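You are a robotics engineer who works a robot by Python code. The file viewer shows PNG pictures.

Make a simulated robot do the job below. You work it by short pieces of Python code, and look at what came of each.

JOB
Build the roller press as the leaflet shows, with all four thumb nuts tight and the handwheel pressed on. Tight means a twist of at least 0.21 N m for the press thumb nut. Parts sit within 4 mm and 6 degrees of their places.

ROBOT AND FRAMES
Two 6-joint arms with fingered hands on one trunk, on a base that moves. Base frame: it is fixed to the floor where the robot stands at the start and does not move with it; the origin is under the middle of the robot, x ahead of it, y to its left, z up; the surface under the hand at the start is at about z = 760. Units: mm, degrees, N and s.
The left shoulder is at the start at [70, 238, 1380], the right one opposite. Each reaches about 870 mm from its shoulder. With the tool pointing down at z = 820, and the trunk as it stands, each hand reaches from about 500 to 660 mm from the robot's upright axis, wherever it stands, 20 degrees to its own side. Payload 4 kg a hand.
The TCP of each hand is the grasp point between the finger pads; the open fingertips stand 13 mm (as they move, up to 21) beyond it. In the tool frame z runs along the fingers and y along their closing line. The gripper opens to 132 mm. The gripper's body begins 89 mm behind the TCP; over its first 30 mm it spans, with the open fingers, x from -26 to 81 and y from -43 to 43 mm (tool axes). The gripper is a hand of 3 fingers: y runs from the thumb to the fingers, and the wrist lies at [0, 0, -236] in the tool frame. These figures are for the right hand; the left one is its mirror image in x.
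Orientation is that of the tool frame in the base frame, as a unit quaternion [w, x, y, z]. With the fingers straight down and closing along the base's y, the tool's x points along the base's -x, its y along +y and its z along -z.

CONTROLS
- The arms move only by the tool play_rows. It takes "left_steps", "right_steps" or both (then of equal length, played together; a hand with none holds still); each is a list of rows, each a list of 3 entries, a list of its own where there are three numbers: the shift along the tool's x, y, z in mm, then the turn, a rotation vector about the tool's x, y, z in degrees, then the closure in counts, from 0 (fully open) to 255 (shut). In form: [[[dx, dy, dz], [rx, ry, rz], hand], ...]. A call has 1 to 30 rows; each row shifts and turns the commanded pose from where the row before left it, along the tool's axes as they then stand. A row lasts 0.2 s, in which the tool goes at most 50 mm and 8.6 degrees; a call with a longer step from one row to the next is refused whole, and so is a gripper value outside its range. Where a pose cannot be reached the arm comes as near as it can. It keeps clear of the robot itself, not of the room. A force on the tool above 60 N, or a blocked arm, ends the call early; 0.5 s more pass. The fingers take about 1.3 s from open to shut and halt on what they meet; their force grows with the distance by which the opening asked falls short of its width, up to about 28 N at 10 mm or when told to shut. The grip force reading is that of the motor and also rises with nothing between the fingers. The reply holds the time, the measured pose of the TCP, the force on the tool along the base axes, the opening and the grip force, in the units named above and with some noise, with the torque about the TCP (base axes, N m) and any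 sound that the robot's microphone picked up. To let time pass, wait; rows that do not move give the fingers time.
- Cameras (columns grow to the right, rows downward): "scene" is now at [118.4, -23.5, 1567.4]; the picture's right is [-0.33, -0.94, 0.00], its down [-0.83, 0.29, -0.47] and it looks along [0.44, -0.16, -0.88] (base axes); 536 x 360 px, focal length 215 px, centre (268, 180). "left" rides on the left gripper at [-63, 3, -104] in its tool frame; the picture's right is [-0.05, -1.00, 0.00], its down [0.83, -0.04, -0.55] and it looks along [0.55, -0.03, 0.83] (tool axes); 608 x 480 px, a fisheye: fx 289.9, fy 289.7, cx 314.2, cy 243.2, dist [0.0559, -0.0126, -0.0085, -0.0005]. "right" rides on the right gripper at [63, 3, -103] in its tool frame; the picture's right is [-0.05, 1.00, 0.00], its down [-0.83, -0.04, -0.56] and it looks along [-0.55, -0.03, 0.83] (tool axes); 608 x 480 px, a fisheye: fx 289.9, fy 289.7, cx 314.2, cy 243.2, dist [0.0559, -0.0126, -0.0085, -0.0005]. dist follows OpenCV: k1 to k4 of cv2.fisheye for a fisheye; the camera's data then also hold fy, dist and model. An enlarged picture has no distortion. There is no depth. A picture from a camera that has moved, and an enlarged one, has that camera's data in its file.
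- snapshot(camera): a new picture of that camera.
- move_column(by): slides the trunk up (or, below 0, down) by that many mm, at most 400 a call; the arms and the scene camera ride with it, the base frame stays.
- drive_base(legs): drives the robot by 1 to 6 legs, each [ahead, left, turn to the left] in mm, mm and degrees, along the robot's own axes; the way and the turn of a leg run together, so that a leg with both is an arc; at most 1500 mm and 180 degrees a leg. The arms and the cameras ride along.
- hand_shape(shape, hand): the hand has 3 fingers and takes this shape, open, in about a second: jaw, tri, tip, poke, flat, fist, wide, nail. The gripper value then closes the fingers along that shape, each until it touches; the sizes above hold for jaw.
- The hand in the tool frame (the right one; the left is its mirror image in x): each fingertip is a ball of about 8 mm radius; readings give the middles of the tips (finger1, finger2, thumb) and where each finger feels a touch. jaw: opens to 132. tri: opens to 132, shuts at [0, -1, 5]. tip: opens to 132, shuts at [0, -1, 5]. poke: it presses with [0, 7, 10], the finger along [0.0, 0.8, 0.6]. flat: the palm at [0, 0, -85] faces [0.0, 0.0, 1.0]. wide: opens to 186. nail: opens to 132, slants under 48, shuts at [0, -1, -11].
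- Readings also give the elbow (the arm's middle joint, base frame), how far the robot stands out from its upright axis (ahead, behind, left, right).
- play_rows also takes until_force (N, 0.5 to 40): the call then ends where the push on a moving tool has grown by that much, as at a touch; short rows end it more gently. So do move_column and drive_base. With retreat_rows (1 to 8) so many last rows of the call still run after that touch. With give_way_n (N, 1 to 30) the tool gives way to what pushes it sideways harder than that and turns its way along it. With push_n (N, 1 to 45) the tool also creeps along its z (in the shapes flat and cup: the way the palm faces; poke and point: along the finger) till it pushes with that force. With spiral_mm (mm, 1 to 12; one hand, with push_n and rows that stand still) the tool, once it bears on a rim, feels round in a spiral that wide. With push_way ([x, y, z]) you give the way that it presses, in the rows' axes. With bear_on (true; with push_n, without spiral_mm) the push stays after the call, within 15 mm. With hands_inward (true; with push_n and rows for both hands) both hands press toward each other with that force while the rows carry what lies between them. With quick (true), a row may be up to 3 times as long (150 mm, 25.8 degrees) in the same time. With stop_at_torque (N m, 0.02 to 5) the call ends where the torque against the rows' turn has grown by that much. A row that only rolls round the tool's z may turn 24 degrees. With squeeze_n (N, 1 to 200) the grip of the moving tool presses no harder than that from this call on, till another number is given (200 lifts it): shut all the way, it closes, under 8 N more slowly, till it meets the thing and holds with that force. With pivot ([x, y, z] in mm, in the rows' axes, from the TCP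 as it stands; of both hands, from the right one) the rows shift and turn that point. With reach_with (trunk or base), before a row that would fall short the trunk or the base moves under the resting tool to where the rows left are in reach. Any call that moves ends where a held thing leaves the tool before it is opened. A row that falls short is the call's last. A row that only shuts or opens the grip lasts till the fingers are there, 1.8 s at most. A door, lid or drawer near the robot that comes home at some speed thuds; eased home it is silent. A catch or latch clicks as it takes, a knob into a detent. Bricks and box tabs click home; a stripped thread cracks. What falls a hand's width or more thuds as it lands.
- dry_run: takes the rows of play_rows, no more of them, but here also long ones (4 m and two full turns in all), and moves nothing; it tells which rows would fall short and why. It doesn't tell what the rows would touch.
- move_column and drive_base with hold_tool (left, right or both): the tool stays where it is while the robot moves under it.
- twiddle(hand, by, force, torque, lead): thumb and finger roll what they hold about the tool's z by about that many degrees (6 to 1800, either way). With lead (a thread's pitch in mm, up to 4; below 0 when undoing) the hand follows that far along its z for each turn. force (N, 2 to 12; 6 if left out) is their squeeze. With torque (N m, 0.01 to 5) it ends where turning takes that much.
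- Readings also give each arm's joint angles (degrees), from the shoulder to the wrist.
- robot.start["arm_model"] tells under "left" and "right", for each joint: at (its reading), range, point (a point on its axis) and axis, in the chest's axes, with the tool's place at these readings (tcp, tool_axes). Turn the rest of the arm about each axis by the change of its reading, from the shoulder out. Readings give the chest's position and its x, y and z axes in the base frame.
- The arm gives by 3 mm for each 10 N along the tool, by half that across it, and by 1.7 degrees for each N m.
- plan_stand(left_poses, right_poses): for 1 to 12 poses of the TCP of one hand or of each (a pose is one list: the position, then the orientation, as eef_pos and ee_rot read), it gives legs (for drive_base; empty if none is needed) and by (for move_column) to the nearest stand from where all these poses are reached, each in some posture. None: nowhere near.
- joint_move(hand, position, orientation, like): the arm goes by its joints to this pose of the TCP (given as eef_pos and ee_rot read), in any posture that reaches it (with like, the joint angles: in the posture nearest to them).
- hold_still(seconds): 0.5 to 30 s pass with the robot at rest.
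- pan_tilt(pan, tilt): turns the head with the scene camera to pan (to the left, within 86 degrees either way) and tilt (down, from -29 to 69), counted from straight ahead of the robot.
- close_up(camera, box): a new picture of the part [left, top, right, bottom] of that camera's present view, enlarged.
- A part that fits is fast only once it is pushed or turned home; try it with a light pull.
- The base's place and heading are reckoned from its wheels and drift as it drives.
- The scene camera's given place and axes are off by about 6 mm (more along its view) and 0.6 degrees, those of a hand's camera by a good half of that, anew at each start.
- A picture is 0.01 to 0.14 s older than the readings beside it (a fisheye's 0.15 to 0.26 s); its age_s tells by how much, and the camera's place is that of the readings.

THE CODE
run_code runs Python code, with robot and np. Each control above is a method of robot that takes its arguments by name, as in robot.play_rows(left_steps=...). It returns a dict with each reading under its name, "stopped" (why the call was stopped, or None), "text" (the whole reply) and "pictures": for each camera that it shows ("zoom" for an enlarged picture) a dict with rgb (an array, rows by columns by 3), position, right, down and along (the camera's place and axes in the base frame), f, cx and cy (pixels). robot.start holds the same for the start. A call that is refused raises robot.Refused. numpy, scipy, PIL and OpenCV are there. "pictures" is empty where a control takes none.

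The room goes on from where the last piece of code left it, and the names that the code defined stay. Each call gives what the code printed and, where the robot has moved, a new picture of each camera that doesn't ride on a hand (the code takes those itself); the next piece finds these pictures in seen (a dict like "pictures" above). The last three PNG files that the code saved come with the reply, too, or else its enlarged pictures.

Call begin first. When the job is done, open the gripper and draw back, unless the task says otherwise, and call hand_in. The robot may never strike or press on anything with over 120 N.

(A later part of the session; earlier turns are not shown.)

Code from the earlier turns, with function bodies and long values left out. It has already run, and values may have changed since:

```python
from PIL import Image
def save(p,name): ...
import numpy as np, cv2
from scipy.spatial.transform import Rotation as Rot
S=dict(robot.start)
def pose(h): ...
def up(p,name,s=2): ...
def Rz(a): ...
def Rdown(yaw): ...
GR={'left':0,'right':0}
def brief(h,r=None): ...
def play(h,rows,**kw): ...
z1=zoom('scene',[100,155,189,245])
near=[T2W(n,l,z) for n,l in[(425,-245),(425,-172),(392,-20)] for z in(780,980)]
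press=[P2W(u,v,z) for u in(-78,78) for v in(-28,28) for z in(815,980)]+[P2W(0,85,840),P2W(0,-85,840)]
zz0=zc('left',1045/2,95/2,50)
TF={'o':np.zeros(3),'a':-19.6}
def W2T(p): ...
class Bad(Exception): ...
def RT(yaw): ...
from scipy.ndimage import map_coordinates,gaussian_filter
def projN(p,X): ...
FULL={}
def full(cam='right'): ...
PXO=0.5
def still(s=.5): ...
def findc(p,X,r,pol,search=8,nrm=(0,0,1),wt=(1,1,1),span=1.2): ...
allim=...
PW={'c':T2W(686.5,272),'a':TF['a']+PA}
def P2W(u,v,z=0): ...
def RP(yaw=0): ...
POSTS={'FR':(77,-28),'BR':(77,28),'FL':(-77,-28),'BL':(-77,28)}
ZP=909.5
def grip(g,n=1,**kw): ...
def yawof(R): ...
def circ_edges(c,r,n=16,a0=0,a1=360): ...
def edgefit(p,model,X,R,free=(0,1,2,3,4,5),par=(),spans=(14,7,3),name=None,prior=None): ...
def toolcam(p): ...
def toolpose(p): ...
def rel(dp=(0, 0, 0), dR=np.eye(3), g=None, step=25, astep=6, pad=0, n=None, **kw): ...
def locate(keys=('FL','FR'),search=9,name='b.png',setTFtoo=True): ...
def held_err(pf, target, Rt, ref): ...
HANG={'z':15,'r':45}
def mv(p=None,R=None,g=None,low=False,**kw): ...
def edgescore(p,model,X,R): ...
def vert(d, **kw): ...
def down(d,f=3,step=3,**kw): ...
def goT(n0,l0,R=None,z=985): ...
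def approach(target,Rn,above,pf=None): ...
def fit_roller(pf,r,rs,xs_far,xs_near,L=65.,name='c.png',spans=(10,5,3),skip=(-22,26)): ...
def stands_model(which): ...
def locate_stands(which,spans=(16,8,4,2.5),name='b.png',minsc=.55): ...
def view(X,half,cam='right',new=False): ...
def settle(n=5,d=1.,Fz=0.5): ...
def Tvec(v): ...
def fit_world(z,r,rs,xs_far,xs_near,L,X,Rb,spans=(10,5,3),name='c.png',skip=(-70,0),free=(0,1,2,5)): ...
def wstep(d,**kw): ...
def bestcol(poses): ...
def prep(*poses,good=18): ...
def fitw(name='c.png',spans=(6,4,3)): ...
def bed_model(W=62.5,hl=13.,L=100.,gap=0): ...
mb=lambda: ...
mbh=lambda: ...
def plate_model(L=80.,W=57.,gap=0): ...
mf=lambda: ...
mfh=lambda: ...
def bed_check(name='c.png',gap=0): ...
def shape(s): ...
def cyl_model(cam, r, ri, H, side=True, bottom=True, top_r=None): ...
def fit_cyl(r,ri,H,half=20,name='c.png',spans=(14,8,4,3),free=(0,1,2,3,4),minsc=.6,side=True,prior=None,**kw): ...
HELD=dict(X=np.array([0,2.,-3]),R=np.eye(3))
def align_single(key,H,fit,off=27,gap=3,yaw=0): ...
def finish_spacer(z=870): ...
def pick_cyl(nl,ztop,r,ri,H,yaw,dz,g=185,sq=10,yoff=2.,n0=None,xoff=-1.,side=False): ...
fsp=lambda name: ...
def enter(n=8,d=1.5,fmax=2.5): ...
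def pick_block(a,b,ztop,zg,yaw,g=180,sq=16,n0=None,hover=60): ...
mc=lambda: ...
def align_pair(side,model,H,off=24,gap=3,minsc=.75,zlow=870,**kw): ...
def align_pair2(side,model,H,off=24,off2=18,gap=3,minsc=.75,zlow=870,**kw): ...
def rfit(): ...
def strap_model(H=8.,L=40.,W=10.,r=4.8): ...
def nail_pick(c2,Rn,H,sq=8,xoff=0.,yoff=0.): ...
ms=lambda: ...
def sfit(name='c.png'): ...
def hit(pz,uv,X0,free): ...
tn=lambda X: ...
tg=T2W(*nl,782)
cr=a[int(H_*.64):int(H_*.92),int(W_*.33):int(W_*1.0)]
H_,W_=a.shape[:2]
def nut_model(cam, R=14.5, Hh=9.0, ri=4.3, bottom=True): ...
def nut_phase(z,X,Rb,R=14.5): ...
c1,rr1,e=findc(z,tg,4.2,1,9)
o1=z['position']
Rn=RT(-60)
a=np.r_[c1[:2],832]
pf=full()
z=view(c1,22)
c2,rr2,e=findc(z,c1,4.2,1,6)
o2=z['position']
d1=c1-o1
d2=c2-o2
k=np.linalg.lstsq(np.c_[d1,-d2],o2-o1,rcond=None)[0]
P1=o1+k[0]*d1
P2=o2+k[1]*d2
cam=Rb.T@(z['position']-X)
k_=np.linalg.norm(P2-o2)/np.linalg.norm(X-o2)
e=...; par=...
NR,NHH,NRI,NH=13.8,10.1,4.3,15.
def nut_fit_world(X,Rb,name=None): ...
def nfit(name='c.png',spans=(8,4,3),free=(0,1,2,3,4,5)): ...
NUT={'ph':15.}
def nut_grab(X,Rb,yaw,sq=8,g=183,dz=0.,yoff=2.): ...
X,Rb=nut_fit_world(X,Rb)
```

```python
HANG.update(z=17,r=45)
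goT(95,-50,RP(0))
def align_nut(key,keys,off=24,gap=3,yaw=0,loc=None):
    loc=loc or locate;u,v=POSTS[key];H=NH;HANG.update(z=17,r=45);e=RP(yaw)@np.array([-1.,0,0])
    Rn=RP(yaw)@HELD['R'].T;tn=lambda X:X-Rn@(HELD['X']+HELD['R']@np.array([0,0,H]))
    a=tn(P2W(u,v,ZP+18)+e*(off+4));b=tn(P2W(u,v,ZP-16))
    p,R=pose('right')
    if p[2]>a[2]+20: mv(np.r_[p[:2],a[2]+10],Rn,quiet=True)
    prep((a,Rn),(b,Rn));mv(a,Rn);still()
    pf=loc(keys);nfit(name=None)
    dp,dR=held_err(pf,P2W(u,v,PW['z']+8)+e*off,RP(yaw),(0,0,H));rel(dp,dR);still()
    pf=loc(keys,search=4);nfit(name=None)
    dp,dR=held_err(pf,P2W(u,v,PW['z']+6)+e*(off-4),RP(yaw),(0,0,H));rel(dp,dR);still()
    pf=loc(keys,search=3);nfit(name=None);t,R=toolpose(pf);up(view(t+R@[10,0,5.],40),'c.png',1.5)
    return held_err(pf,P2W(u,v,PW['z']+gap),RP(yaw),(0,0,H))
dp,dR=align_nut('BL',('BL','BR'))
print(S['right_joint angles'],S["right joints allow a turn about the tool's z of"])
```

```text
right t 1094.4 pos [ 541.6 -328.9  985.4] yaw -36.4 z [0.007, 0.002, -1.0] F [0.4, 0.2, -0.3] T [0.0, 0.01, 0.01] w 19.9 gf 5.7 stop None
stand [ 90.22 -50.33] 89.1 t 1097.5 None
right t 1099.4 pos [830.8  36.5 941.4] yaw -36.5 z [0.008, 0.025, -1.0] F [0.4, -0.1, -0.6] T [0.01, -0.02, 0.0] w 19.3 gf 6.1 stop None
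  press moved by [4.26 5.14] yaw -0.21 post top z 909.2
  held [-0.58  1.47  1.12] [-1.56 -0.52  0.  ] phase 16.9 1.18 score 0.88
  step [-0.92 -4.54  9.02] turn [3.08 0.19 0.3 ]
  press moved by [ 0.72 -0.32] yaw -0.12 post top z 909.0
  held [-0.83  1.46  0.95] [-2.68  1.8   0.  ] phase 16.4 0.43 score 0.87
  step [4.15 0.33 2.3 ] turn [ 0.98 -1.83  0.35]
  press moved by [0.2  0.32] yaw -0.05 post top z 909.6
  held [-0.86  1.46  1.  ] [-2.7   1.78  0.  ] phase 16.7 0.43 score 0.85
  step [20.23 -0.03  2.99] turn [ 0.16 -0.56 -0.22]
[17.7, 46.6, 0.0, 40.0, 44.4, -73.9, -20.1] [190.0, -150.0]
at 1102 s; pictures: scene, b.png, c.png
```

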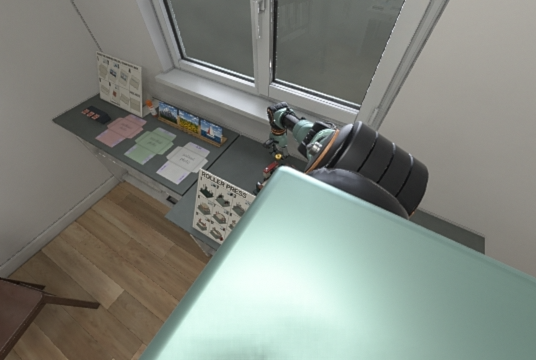

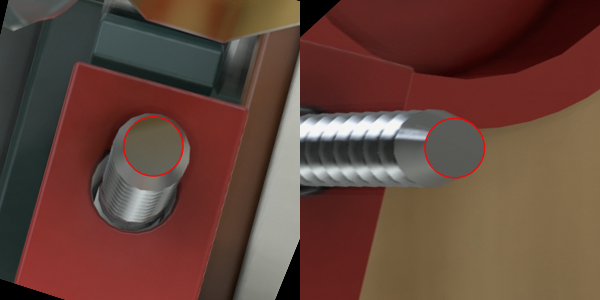

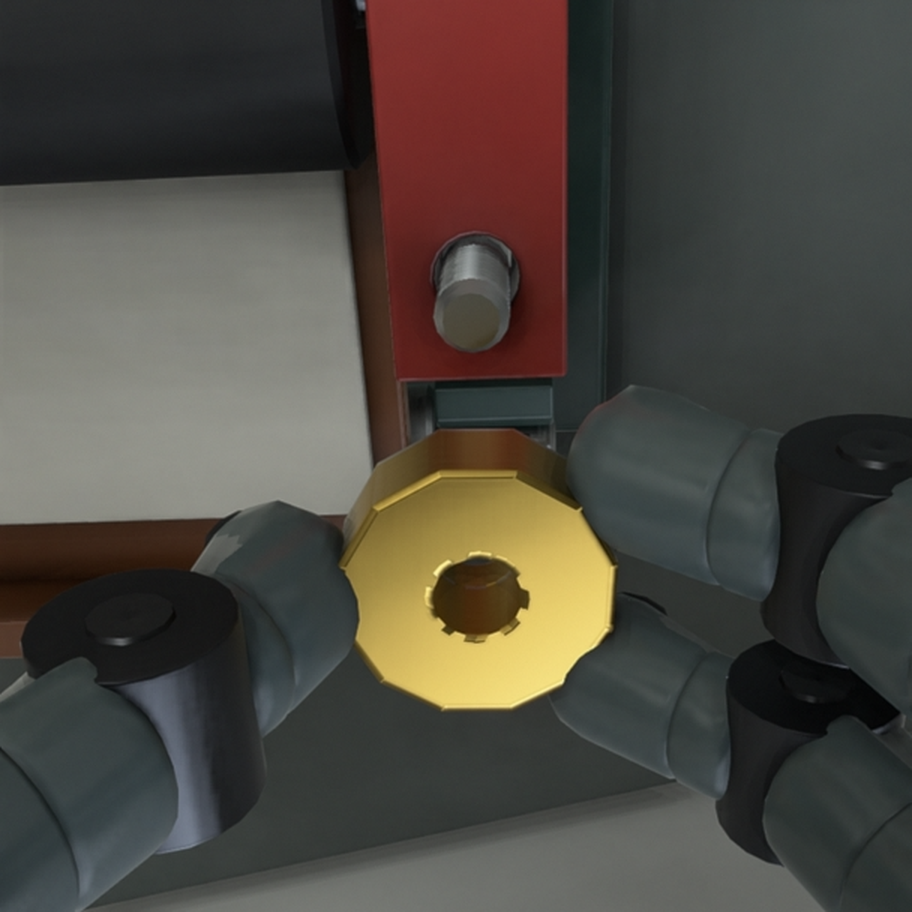

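```python
def nut_model2(cam,R=13.85,Hh=10.1,ri=4.3,ch=.45,skip=True):
    # only silhouette edges against the background, plus the bore's rim
    E=circ_edges((0,0,0),ri,20);a0=np.arctan2(cam[1],cam[0])
    for k in range(12):
        a,b=np.radians([30*k,30*k+30]);A=np.array([R*np.cos(a),R*np.sin(a),0]);B=np.array([R*np.cos(b),R*np.sin(b),0]);t=(B-A)/np.linalg.norm(B-A);m=(a+b)/2
        facing=np.array([np.cos(m),np.sin(m),0])@(cam-(A+B)/2)>0
        for s in(.2,.4,.6,.8):
            P=A+(B-A)*s
            if facing: E.append((P+[0,0,Hh],t))
            else: E.append((P*(1-.1/R)+[0,0,.3],t))
    return E
def vis_filter(E,Rb,X):
    out=[]
    for P,t in E:
        q=Rb@P;ang=np.degrees(np.arctan2(q[1],q[0]))
        if np.hypot(q[0],q[1])>8 and (abs(ang+95)<27 or 32<ang<78 or 108<ang<146): continue
        out.append((P,t))
    return out
pf=FULL['right'];t,R=toolpose(pf);z=toolcam(view(t+R@(HELD['X']+[0,0,3]),24))
for r0 in ([1.5,0],[-2.7,1.8]):
    X=np.array([0,1.7,0.]);Rb=Rot.from_rotvec(np.radians(r0+[0])).as_matrix()@Rz(17);cam=Rb.T@(z['position']-X)
    E=vis_filter(nut_model2(cam),Rb,X)
    X,Rb,_,e=edgefit(z,lambda:E,X,Rb,spans=(16,8,4,3),name='c.png');print(X,np.degrees(np.cross([0,0,1],Rb[:,2])),e,edgescore(z,lambda:E,X,Rb))
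print(S['right_fingertips'],S.get('right_touch'))
```

```text
[-0.45  1.56  0.76] [-1.42 -1.98  0.  ] 0.40377843136990144 0.94
[-0.45  1.56  0.75] [-1.43 -1.98  0.  ] 0.41190853120018567 0.94
[[12.9, 17.9, 4.8], [-11.8, 15.6, 5.2], [-0.6, -19.5, 3.4]] [[6.9, 13.8, 5.2], [-8.0, 11.4, 5.2], [1.0, -12.5, 3.3]]
at 1102 s; pictures: c.png
```

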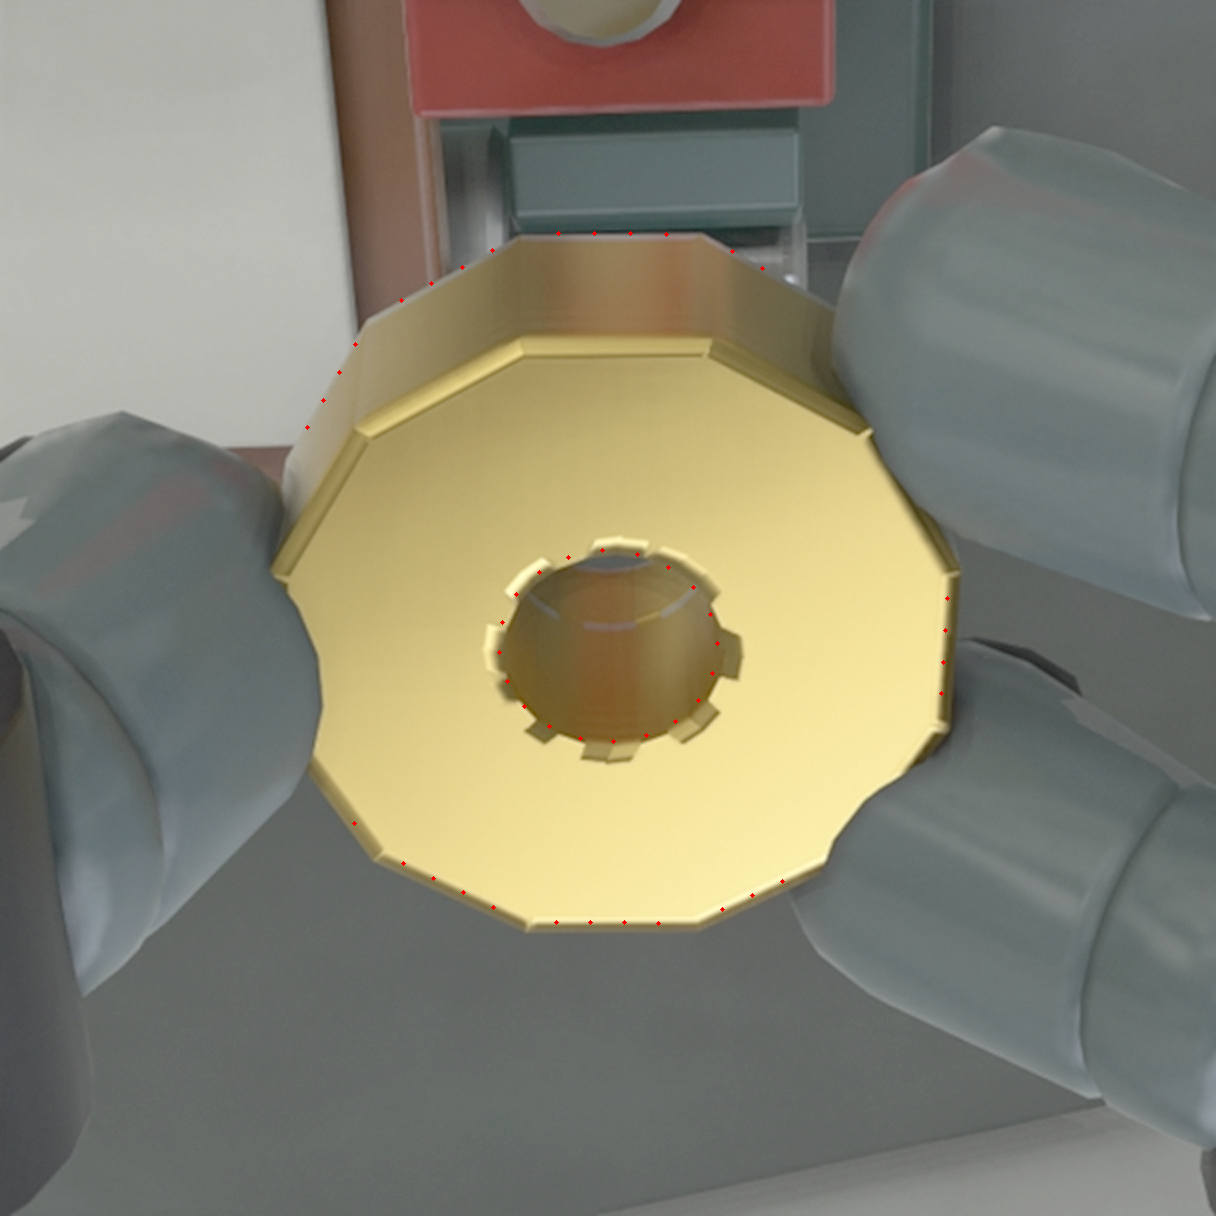

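```python
def brass(z):
    a=z['rgb'].astype(np.float32);y=np.clip((a[...,1]-a[...,2])/(a.sum(-1)+20),0,.06)/.06*200
    q=dict(z);q['rgb']=np.ascontiguousarray(np.repeat(y[...,None],3,2).astype(np.uint8));return q
def nfit(name='c.png',spans=(10,5,3),free=(0,1,2,5),keep=True):
    pf=FULL['right'];t,R=toolpose(pf);z=toolcam(view(t+R@(HELD['X']+[0,0,3]),24));X,Rb=HELD['X'],HELD['R']@Rz(NUT['ph'])
    cam=Rb.T@(z['position']-X);E=vis_filter(nut_model2(cam,R=13.95)[20:],Rb,X);zb=brass(z)
    X,Rb,_,e=edgefit(zb,lambda:E,X,Rb,free=free,spans=spans);sc=edgescore(zb,lambda:E,X,Rb)
    if name:
        im=cv2.resize(z['rgb'],None,fx=1.5,fy=1.5)
        for q in projN(z,np.array([e_[0] for e_ in E+circ_edges((0,0,0),NRI,20)])@Rb.T+X): cv2.circle(im,(int(q[0]*1.5),int(q[1]*1.5)),2,(255,0,0),-1)
        Image.fromarray(im).save(name)
    ax=Rb[:,2];rv=np.cross([0,0,1],ax);Rt=Rot.from_rotvec(rv).as_matrix();M=Rt.T@Rb;ph=np.degrees(np.arctan2(M[1,0],M[0,0]))
    print('  held',X,np.degrees(rv),'phase %.1f'%ph,round(e,2),'score %.2f'%sc)
    if sc<.5: raise Bad('nut fit')
    if keep: HELD['X'],HELD['R']=X,Rt;NUT['ph']=ph
HELD.update(X=np.array([0.1,1.65,-.2]),R=np.eye(3));NUT['ph']=17
nfit(free=(0,1,2,3,4,5),keep=False,name=None);nfit(name='a.png')
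u,v=POSTS['BL'];e=RP(0)@np.array([-1.,0,0])
dp,dR=held_err(FULL['right'],P2W(u,v,PW['z']+6)+e*20,RP(0),(0,0,NH));rel(dp,dR);still()
pf=locate(('BL','BR'),search=4);nfit()
dp,dR=held_err(pf,P2W(u,v,PW['z']+3),RP(0),(0,0,NH))
```

```text
held [-0.31  1.88 -0.79] [ 0.48  0.71 -0.  ] phase 17.1 0.17 score 1.00
  held [-0.28  1.82 -0.68] [0. 0. 0.] phase 17.1 0.25 score 1.00
  step [-0.4  -0.4   2.17] turn [-2.54  1.22 -0.23]
  press moved by [-0.35  0.13] yaw -0.00 post top z 908.7
  held [-0.31  1.82 -0.62] [0. 0. 0.] phase 17.3 0.26 score 1.00
  step [19.7  -0.55  2.32] turn [0.03 0.32 0.35]
at 1103 s; pictures: scene, a.png, b.png, c.png
```

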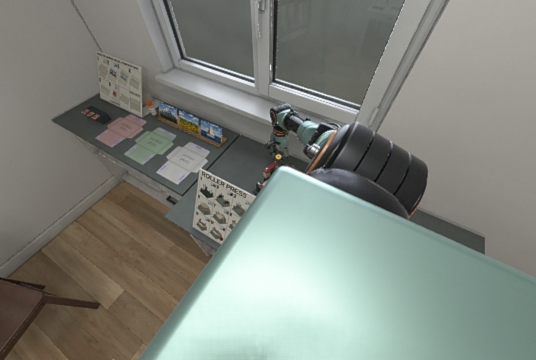

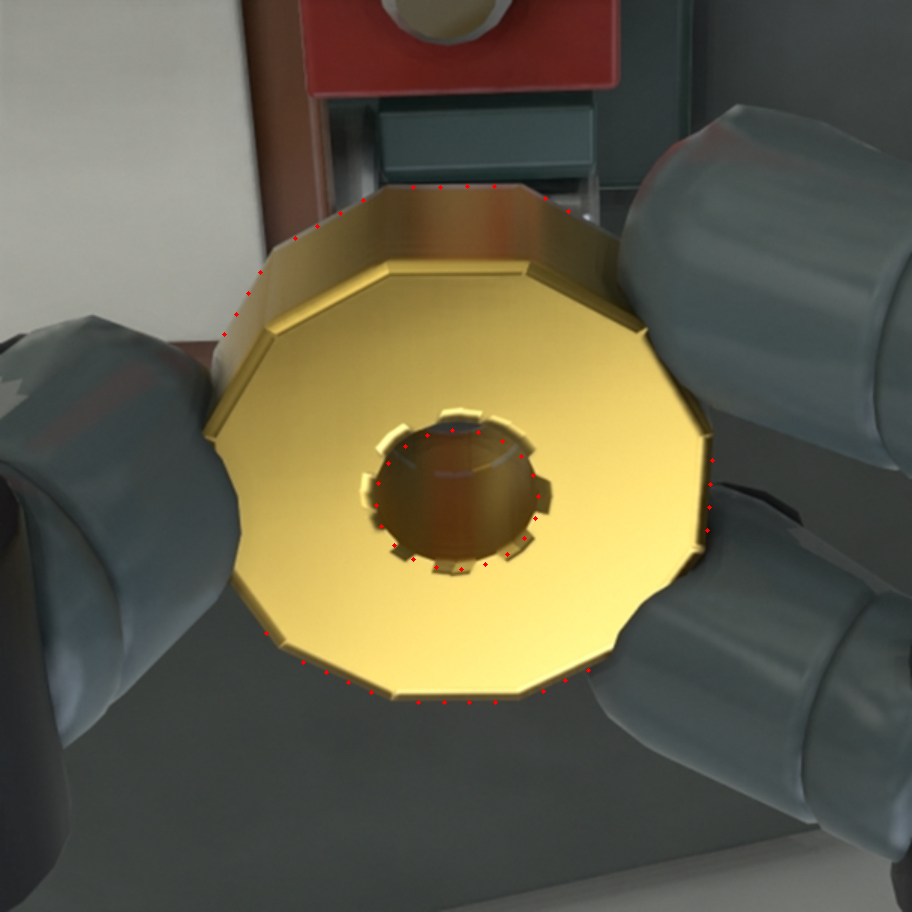

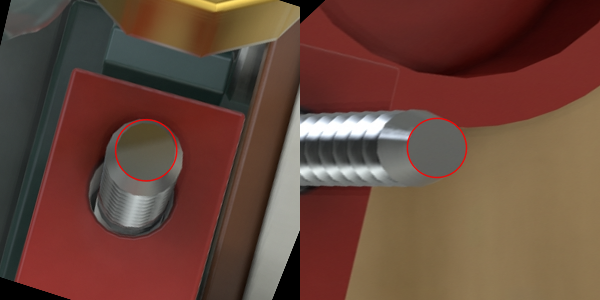

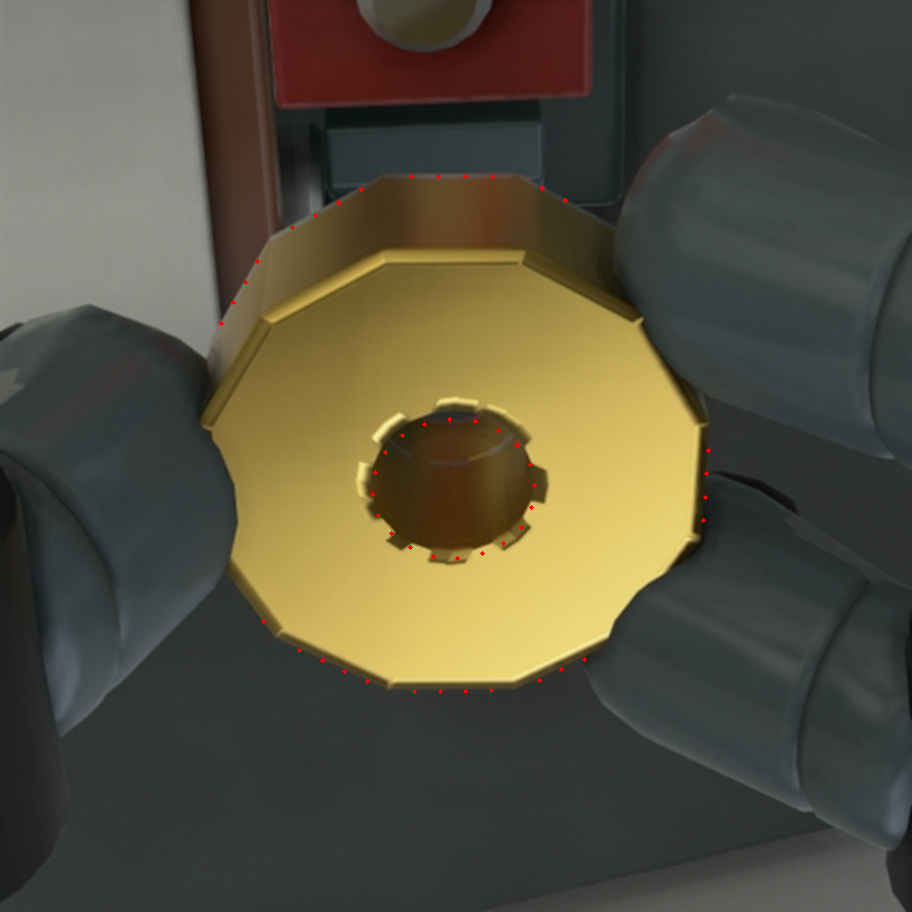

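```python
rel(dp+[-.45,.05,0],dR,step=8);still()
def ft(n=None):
    p,R=pose('right');F=R.T@np.array(S['right_mean force']);T=R.T@np.array(S['right_ft_torque']);return p,F,T
for i in range(10):
    vert(1,pad=3);p,F,T=ft();print('z %.1f'%p[2],F,T)
    if F[2]<-2: break
pf=full();nfit();print(S['text'])
```

```text
z 925.0 [-0.13 -0.09  0.68] [ 0.03 -0.03  0.02]
z 925.9 [-0.02  0.4   0.27] [ 0.02 -0.   -0.07]
z 923.0 [0.34 0.25 0.43] [0.01 0.01 0.  ]
z 923.9 [-0.01 -0.12  0.32] [-0.04 -0.01 -0.01]
z 921.0 [ 0.07 -0.1   0.27] [0.02 0.02 0.01]
z 920.3 [0.18 0.01 0.2 ] [ 0.04 -0.02  0.03]
z 919.2 [-0.06 -0.09  0.57] [ 0.02  0.02 -0.02]
z 918.3 [-0.47 -0.14  0.5 ] [-0.01 -0.03 -0.03]
z 916.9 [ 0.51 -0.06  0.47] [0.02 0.02 0.  ]
z 916.4 [ 1.37 -0.37 -0.91] [-0.01  0.01  0.01]
  held [ 0.45  1.69 -1.09] [0. 0. 0.] phase 17.5 0.24 score 1.00
t: 1113.8
left_eef_pos: [-89.6, 346.5, 878.7]
left_ee_rot: [0.074, -0.52, 0.842, 0.122]
left_wrist_force: [-0.2, 0.2, 0.1]
left_mean force: [0.28, 0.07, -0.21]
left_ft_torque: [0.0, -0.01, 0.02]
left_width: 132.2
left_grip_force: 0.0
left_shape: jaw
left_fingertips: [[-12.4, 74.5, 5.1], [12.0, 75.0, 5.1], [-0.4, -74.7, 3.9]]
left_joint angles: [-25.9, 8.7, 0.0, 106.2, 0.3, -65.2, 90.2]
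left_elbow: [-212.2, 0.5, 1187.4]
right_eef_pos: [809.3, 44.9, 916.4]
right_ee_rot: [-0.002, 0.318, 0.948, 0.0]
right_wrist_force: [-1.4, 0.7, 1.2]
right_mean force: [-1.31, 0.53, 0.92]
right_ft_torque: [0.01, 0.0, -0.01]
right_width: 17.7
right_grip_force: 5.9
right_shape: tip
right_fingertips: [[12.9, 17.9, 4.8], [-11.3, 15.9, 5.9], [-0.4, -18.7, 4.9]]
right_touch: [[7.1, 12.9, 5.3], [-8.0, 11.4, 5.8], [0.2, -12.0, 5.0]]
right_joint angles: [13.9, 45.7, 0.0, 43.6, 47.6, -71.1, -18.3]
right_elbow: [558.6, -106.5, 1276.4]
right joints allow a turn about the tool's z of: [190.0, -150.0]
trunk travel left (down, up): [-931.0, 9.0]
robot x, y, heading: [68.0, -69.0, 67.7]
stands out: [448.0, 245.0, 388.0, 698.0]
chest position: [68.5, -70.2, 1484.4]
chest axes: [[0.3755, 0.9268, -0.0012], [-0.9268, 0.3755, 0.0007], [0.0011, 0.0008, 1.0]]
head pan, tilt: [-59.9, 54.9]
at 1114 s; pictures: scene, c.png
```

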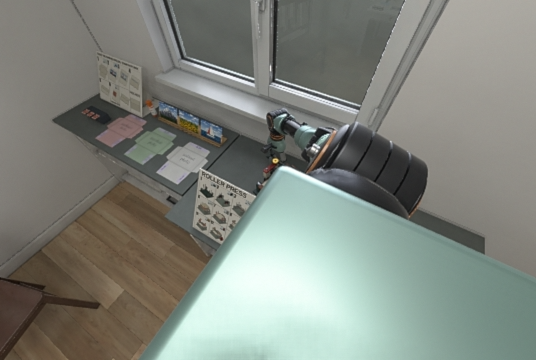

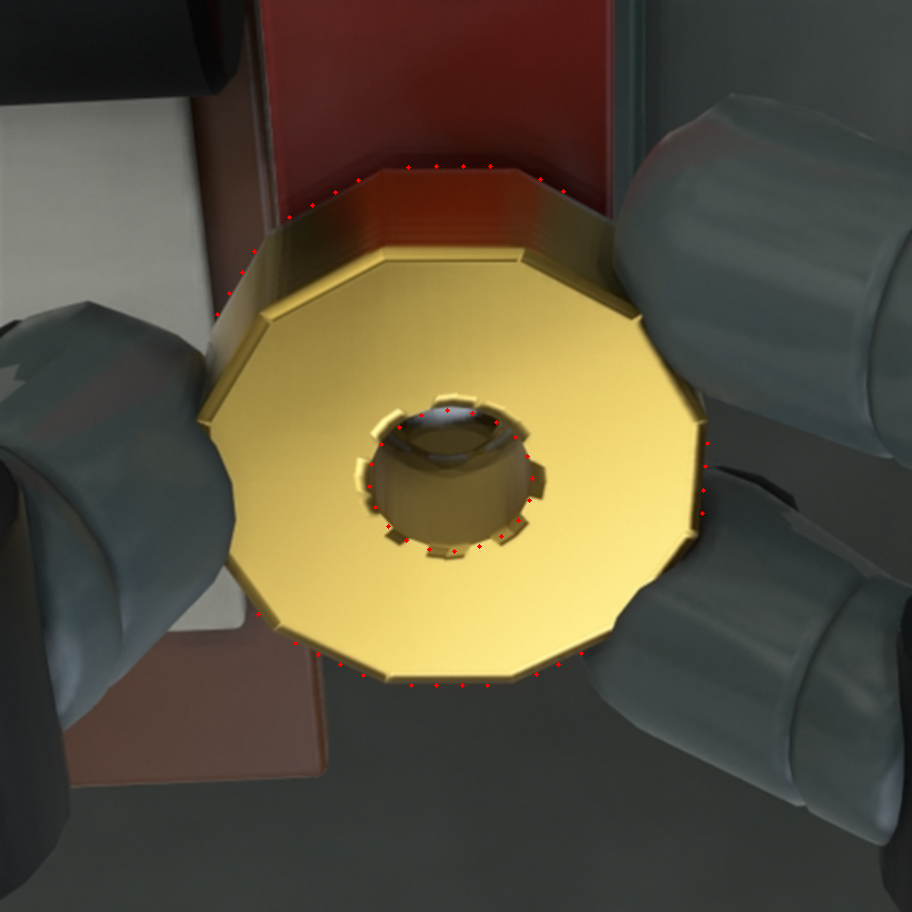

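```python
rel((0.4,-.1,0),pad=3);p,F,T=ft();print('z %.1f'%p[2],F,T)
vert(.7,pad=3);p,F,T=ft();print('z %.1f'%p[2],F,T)
def roll(deg,step=8,g=None,dz=0.,piv=(0.2,1.7,0),pad=0,**kw):
    g=GR['right'] if g is None else g;n=int(np.ceil(abs(deg)/step))
    rows=[[[0,0,dz/n],[0,0,deg/n],int(g)]]*n+[[[0,0,0],[0,0,0],int(g)]]*pad
    if piv is not None: kw['pivot']=list(map(float,piv))
    return play('right',rows,**kw)
def st(tag=''):
    p,R=pose('right');F=R.T@np.array(S.get('right_mean force',S['right_wrist_force']));T=R.T@np.array(S['right_ft_torque'])
    print(tag,'t %.0f z %.1f q7 %.0f'%(S['t'],p[2],S['right_joint angles'][6]),'F',F,'T',T,'gf',S['right_grip_force'],S['stopped'] and S['stopped'][:90],[l for l in S['text'].split('\n') if 'sound' in l or 'hear' in l or 'click' in l])
for i in range(2):
    roll(88,push_n=2,stop_at_torque=.12);st()
    if S['stopped']: break
still();st();pf=full();nfit(keep=False)
```

```text
z 916.4 [ 1.44  0.21 -0.94] [ 0.01  0.02 -0.04]
z 916.4 [ 1.71  1.08 -0.49] [-0.02  0.04 -0.  ]
 t 1118 z 916.1 q7 71 F [-1.56 -0.12 -1.69] T [-0.01 -0.   -0.01] gf 5.6 None []
 t 1121 z 915.9 q7 158 F [-1.48  1.22 -1.89] T [-0.    0.   -0.01] gf 5.4 None []
 t 1122 z 915.7 q7 157 F [-1.65  0.74 -1.16] T [-0.02 -0.02  0.  ] gf 6.4 None []
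  held [-0.09  2.21 -1.62] [0. 0. 0.] phase 16.6 0.31 score 1.00
at 1122 s; pictures: scene, c.png
```

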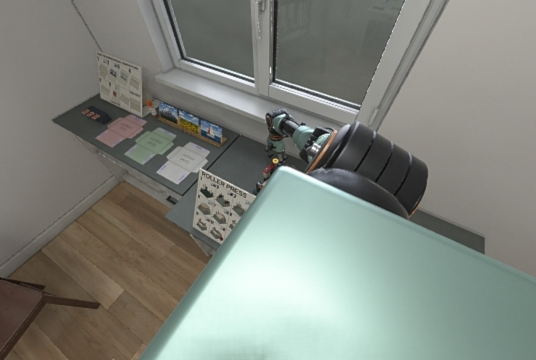

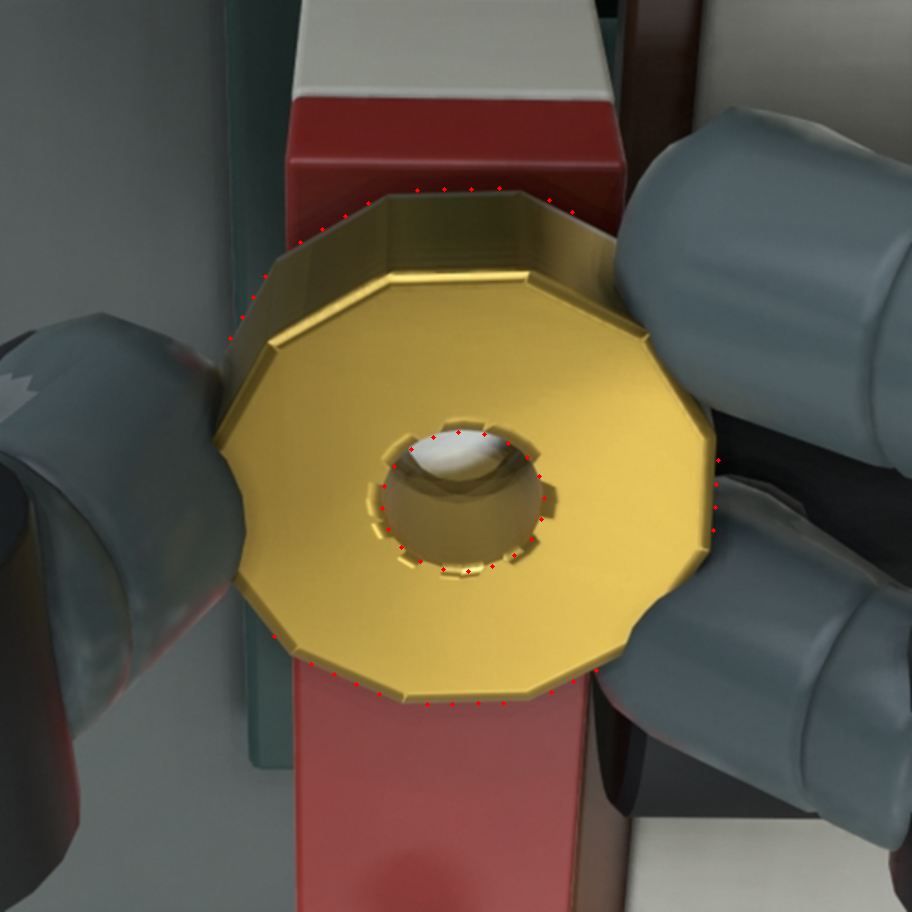

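```python
rel((-.5,.2,0),pad=3);st('centred')
def rewind(q=-150,g=192):
    play('right',[[[0,0,0],[0,0,0],g]]*1)
    d=q-S['right_joint angles'][6]
    try: roll(d,step=22)
    except robot.Refused as e: print('refused',e);roll(d,step=8)
def stroke(q=160,sq=6,push=1.5,tq=.1,step=12):
    play('right',[[[0,0,0],[0,0,0],255]]*2,squeeze_n=sq);still(.6);st('grip')
    d=q-S['right_joint angles'][6]
    try: roll(d,step=step,push_n=push,stop_at_torque=tq)
    except robot.Refused as e: print('refused',e);roll(d,step=8,push_n=push,stop_at_torque=tq)
    s=S['stopped'];st('turn');return s
rewind();st('back');pf=full();t,R=toolpose(pf);up(view(t+R@HELD['X'],24),'a.png',1.5)
s=stroke();pf=full();t,R=toolpose(pf);up(view(t+R@HELD['X'],24),'b.png',1.5)
```

```text
centred t 1123 z 915.6 q7 157 F [-2.18 -0.08 -2.05] T [-0.    0.   -0.03] gf 8.2 None []
back t 1127 z 914.0 q7 -151 F [ 0.31 -0.18 -0.3 ] T [-0.05 -0.05  0.02] gf 0.0 None []
grip t 1129 z 913.8 q7 -150 F [-0.18  0.63 -0.29] T [-0.02  0.02  0.01] gf 6.6 None []
turn t 1135 z 911.9 q7 160 F [-1.81  0.59 -1.69] T [0.01 0.01 0.  ] gf 5.9 None []
at 1135 s; pictures: scene, a.png, b.png
```

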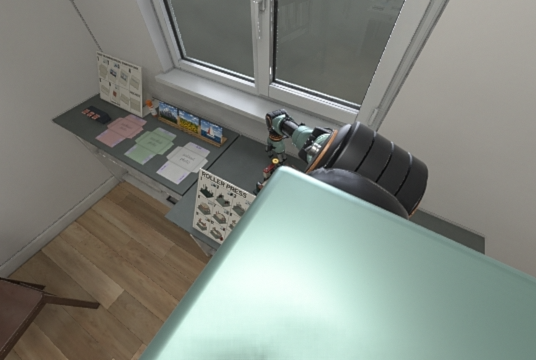

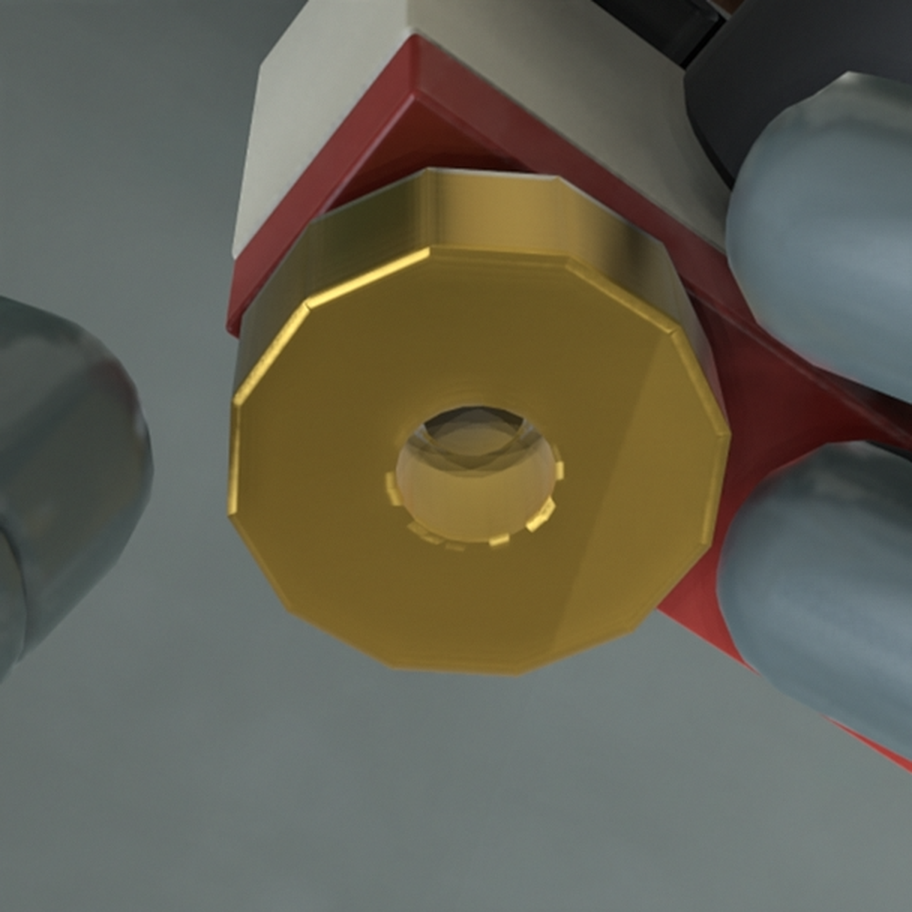

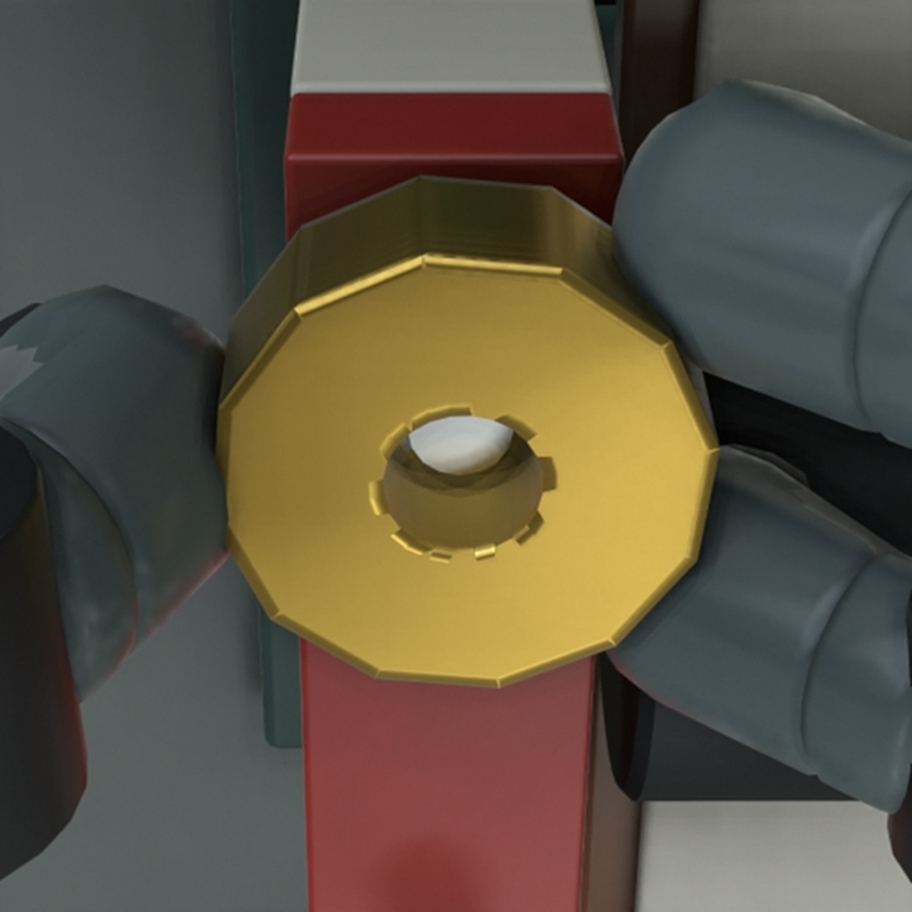

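```python
def nut_meas(X0=(0.2,1.7,-1.5),name=None):
    pf=full();t,R=toolpose(pf);X0=np.array(X0,float);z=toolcam(view(t+R@(X0+[0,0,3]),25));res=[]
    c,rr,e=findc(z,X0,NRI,1,4)
    X0=c if e<.2 else X0
    for d in range(0,30,5):
        Rr=Rz(d);cam=Rr.T@(z['position']-X0);E=vis_filter(nut_model(cam,NR,NHH,NRI),Rr,X0)
        X1,R1,_,e=edgefit(z,lambda:E,X0,Rr,free=(0,1,2,5),spans=(16,8,4));res.append((e,X1,R1))
    e,X1,R1=min(res,key=lambda r:r[0]);ph=np.degrees(np.arctan2(R1[1,0],R1[0,0]))%30
    if name: cam=R1.T@(z['position']-X1);E=vis_filter(nut_model(cam,NR,NHH,NRI),R1,X1);edgefit(z,lambda:E,X1,R1,free=(0,1,2,5),spans=(3,),name=name)
    print('  nut',X1,'phase %.1f'%ph,'e %.2f'%e,'top z %.1f'%(t+R@X1)[2]);return X1,ph,e
play('right',[[[0,0,0],[0,0,0],192]]*1);rel((0,0,-3));rewind();still();X1,ph,e=nut_meas(name='a.png')
```

```text
nut [ 4.71  2.92 -3.79] phase 3.6 e 0.29 top z 920.2
at 1141 s; pictures: scene, a.png
```

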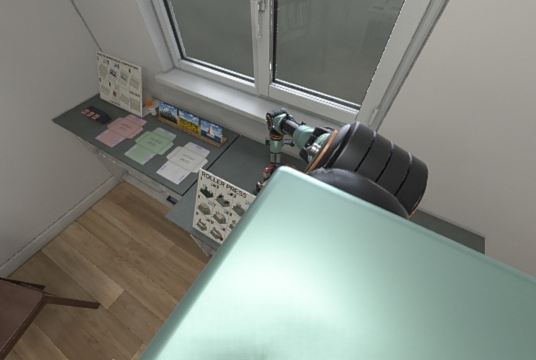

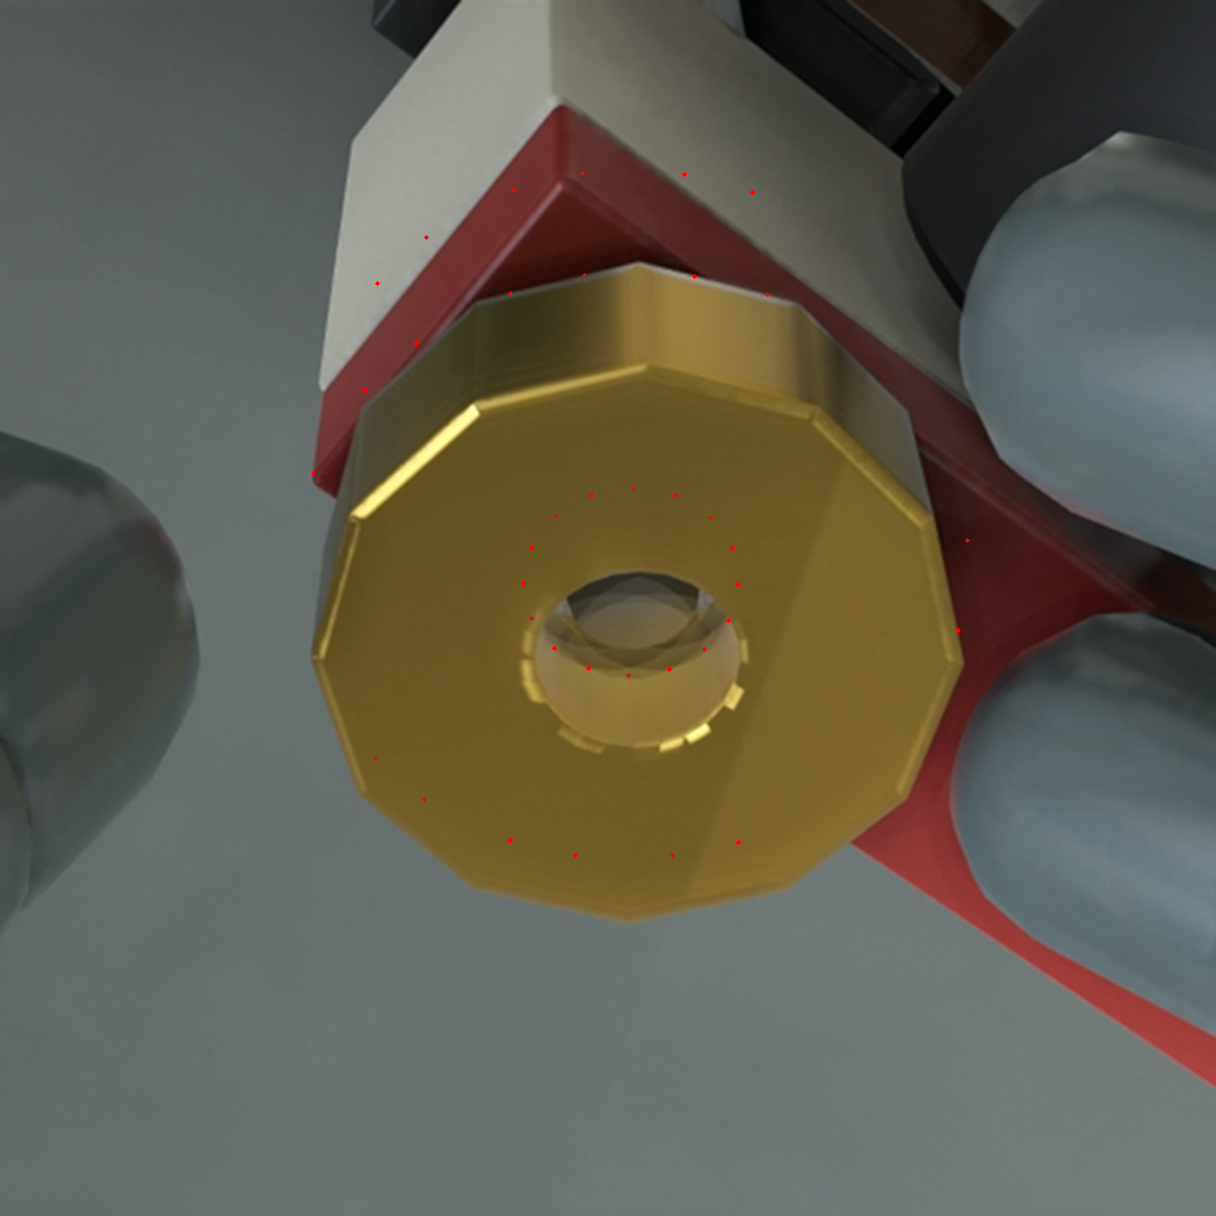

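```python
def escore(z,E,X,R,GM):
    P=np.array([e[0] for e in E])@R.T+X;T=np.array([e[1] for e in E])@R.T;uv=projN(z,P);t=projN(z,P+.3*T)-uv;t/=np.linalg.norm(t,axis=1)[:,None];nr=np.c_[-t[:,1],t[:,0]]
    q=(uv-PXO).astype(np.float32)[None];gx=cv2.remap(GM[0],q[...,0],q[...,1],cv2.INTER_LINEAR)[0];gy=cv2.remap(GM[1],q[...,0],q[...,1],cv2.INTER_LINEAR)[0]
    return float(np.minimum(np.linalg.norm(gx*nr[:,:1]+gy*nr[:,1:],axis=1),3.).mean()/3)
def grads(z,s=2.):
    a=z['rgb'].astype(np.float32);return [gaussian_filter(a,(s,s,0),order=o) for o in((0,1,0),(1,0,0))]
def nut_meas(X0=(0.2,1.7,-1.),name=None,new=True,rng=3.):
    pf=full() if new else FULL['right'];t,R=toolpose(pf);X0=np.array(X0,float);z=toolcam(view(t+R@(X0+[0,0,3]),25));GM=grads(z,4.);G2=grads(z,2.);cand=[]
    for d in range(0,30,6):
        Rr=Rz(d);cam=Rr.T@(z['position']-X0);E=vis_filter(nut_model(cam,NR,NHH,NRI),Rr,X0)
        for dx in np.arange(-rng,rng+.1,.5):
            for dy in np.arange(-rng,rng+.1,.5):
                X=X0+[dx,dy,0];cand.append((escore(z,E,X,Rr,GM),d,X))
    cand.sort(key=lambda c:-c[0]);res=[]
    for sc,d,X in cand[:4]:
        Rr=Rz(d);cam=Rr.T@(z['position']-X);E=vis_filter(nut_model(cam,NR,NHH,NRI),Rr,X)
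        X1,R1,_,e=edgefit(z,lambda:E,X,Rr,free=(0,1,2,5),spans=(10,6,4));res.append((escore(z,E,X1,R1,G2),X1,R1,E))
    sc,X1,R1,E=max(res,key=lambda r:r[0]);ph=np.degrees(np.arctan2(R1[1,0],R1[0,0]))%30
    if name: edgefit(z,lambda:E,X1,R1,free=(0,1,2,5),spans=(3,),name=name)
    print('  nut',X1,'phase %.1f'%ph,'score %.2f'%sc,'top z %.1f'%(t+R@X1)[2]);return X1,ph,sc
X1,ph,sc=nut_meas(name='a.png')
```

```text
nut [-1.47  3.06  0.54] phase 3.7 score 1.00 top z 915.8
at 1141 s; pictures: a.png
```

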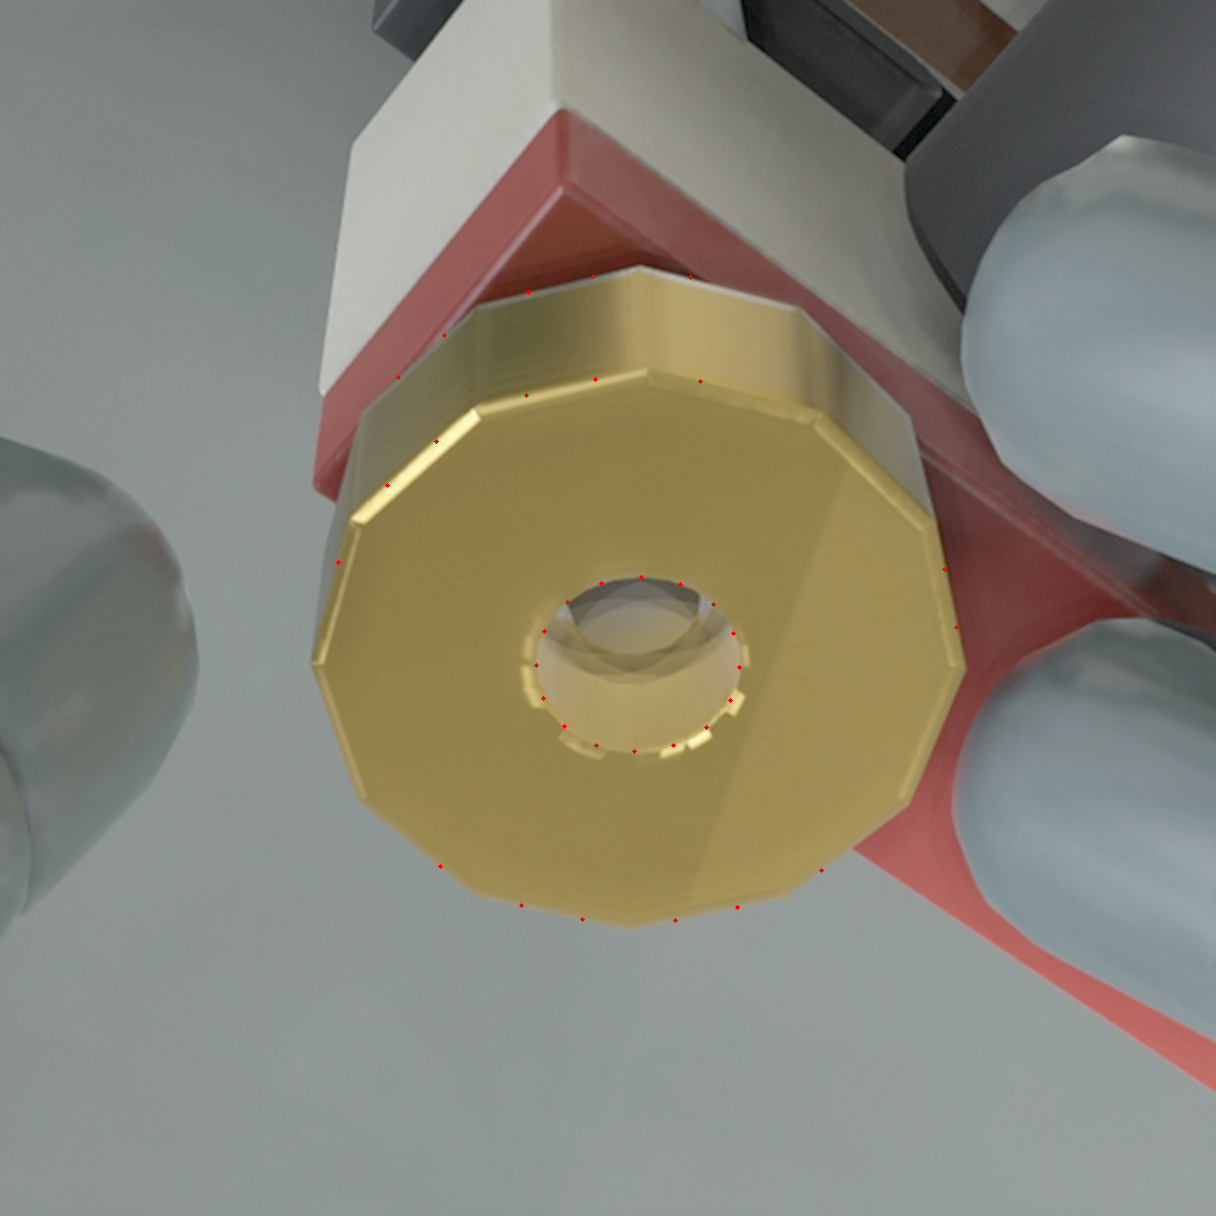

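```python
TGT=np.array([0.2,1.8,-.3]);PITCH=1.25
def centre_on(X1,ph):
    d=(ph-16+15)%30-15
    rel(X1-Rz(d)@TGT,Rz(d),astep=8,pad=1)
def stroke(q=160,sq=6,tq=.08,step=12):
    play('right',[[[0,0,0],[0,0,0],255]]*2,squeeze_n=sq);still(.6);st('grip')
    d=q-S['right_joint angles'][6]
    roll(d,step=step,dz=PITCH*d/360,stop_at_torque=tq)
    s=S['stopped'];still();st('turn');print('    ',s);return s
def rundown(n=6,X1=None,ph=None):
    for i in range(n):
        if X1 is None:
            rewind(-148);still();X1,ph,sc=nut_meas()
            if sc<.7 or np.abs(X1-TGT).max()>4: raise Bad('nut meas')
        centre_on(X1,ph);X1=None
        if stroke(): return True
    return False
print(rundown(5,X1,ph));nut_meas(name='a.png')
```

```text
grip t 1145 z 915.6 q7 -162 F [ 1.29  1.16 -0.33] T [-0.05 -0.03 -0.03] gf 6.3 None []
turn t 1151 z 913.3 q7 160 F [1.54 2.45 0.26] T [-0.    0.   -0.02] gf 6.4 None []
     None
  nut [ 1.73  1.62 -1.33] phase 26.9 score 0.99 top z 915.5
grip t 1159 z 915.0 q7 -138 F [ 0.73 -0.01 -0.06] T [0.04 0.04 0.02] gf 5.8 None []
turn t 1166 z 914.1 q7 161 F [ 1.55 -0.69  0.47] T [-0.02  0.03 -0.03] gf 6.0 None []
     None
  nut [-0.23  2.17  2.11] phase 10.7 score 0.99 top z 913.6
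grip t 1174 z 912.0 q7 -154 F [ 0.17 -0.93 -0.08] T [-0.    0.02  0.04] gf 5.3 None []
turn t 1180 z 911.6 q7 160 F [ 2.63 -0.49  0.05] T [ 0.01  0.03 -0.07] gf 5.9 None []
     None
  nut [-0.1   1.51 -0.77] phase 11.9 score 1.00 top z 913.7
grip t 1188 z 913.6 q7 -152 F [ 0.25 -0.96 -0.12] T [-0.01  0.02 -0.03] gf 5.1 None []
  ! stopped in row 7 (right hand): the torque grew by the amount asked; the commanded pose is now the measured one
turn t 1190 z 913.0 q7 -78 F [-2.32 -0.87  0.23] T [-0.02 -0.01 -0.  ] gf 6.0 None []
     stopped in row 7 (right hand): the torque grew by the amount asked; the commanded pose is now the measured one
True
  nut [-0.11  2.35  2.52] phase 10.3 score 0.99 top z 912.1
at 1190 s; pictures: scene, a.png
```

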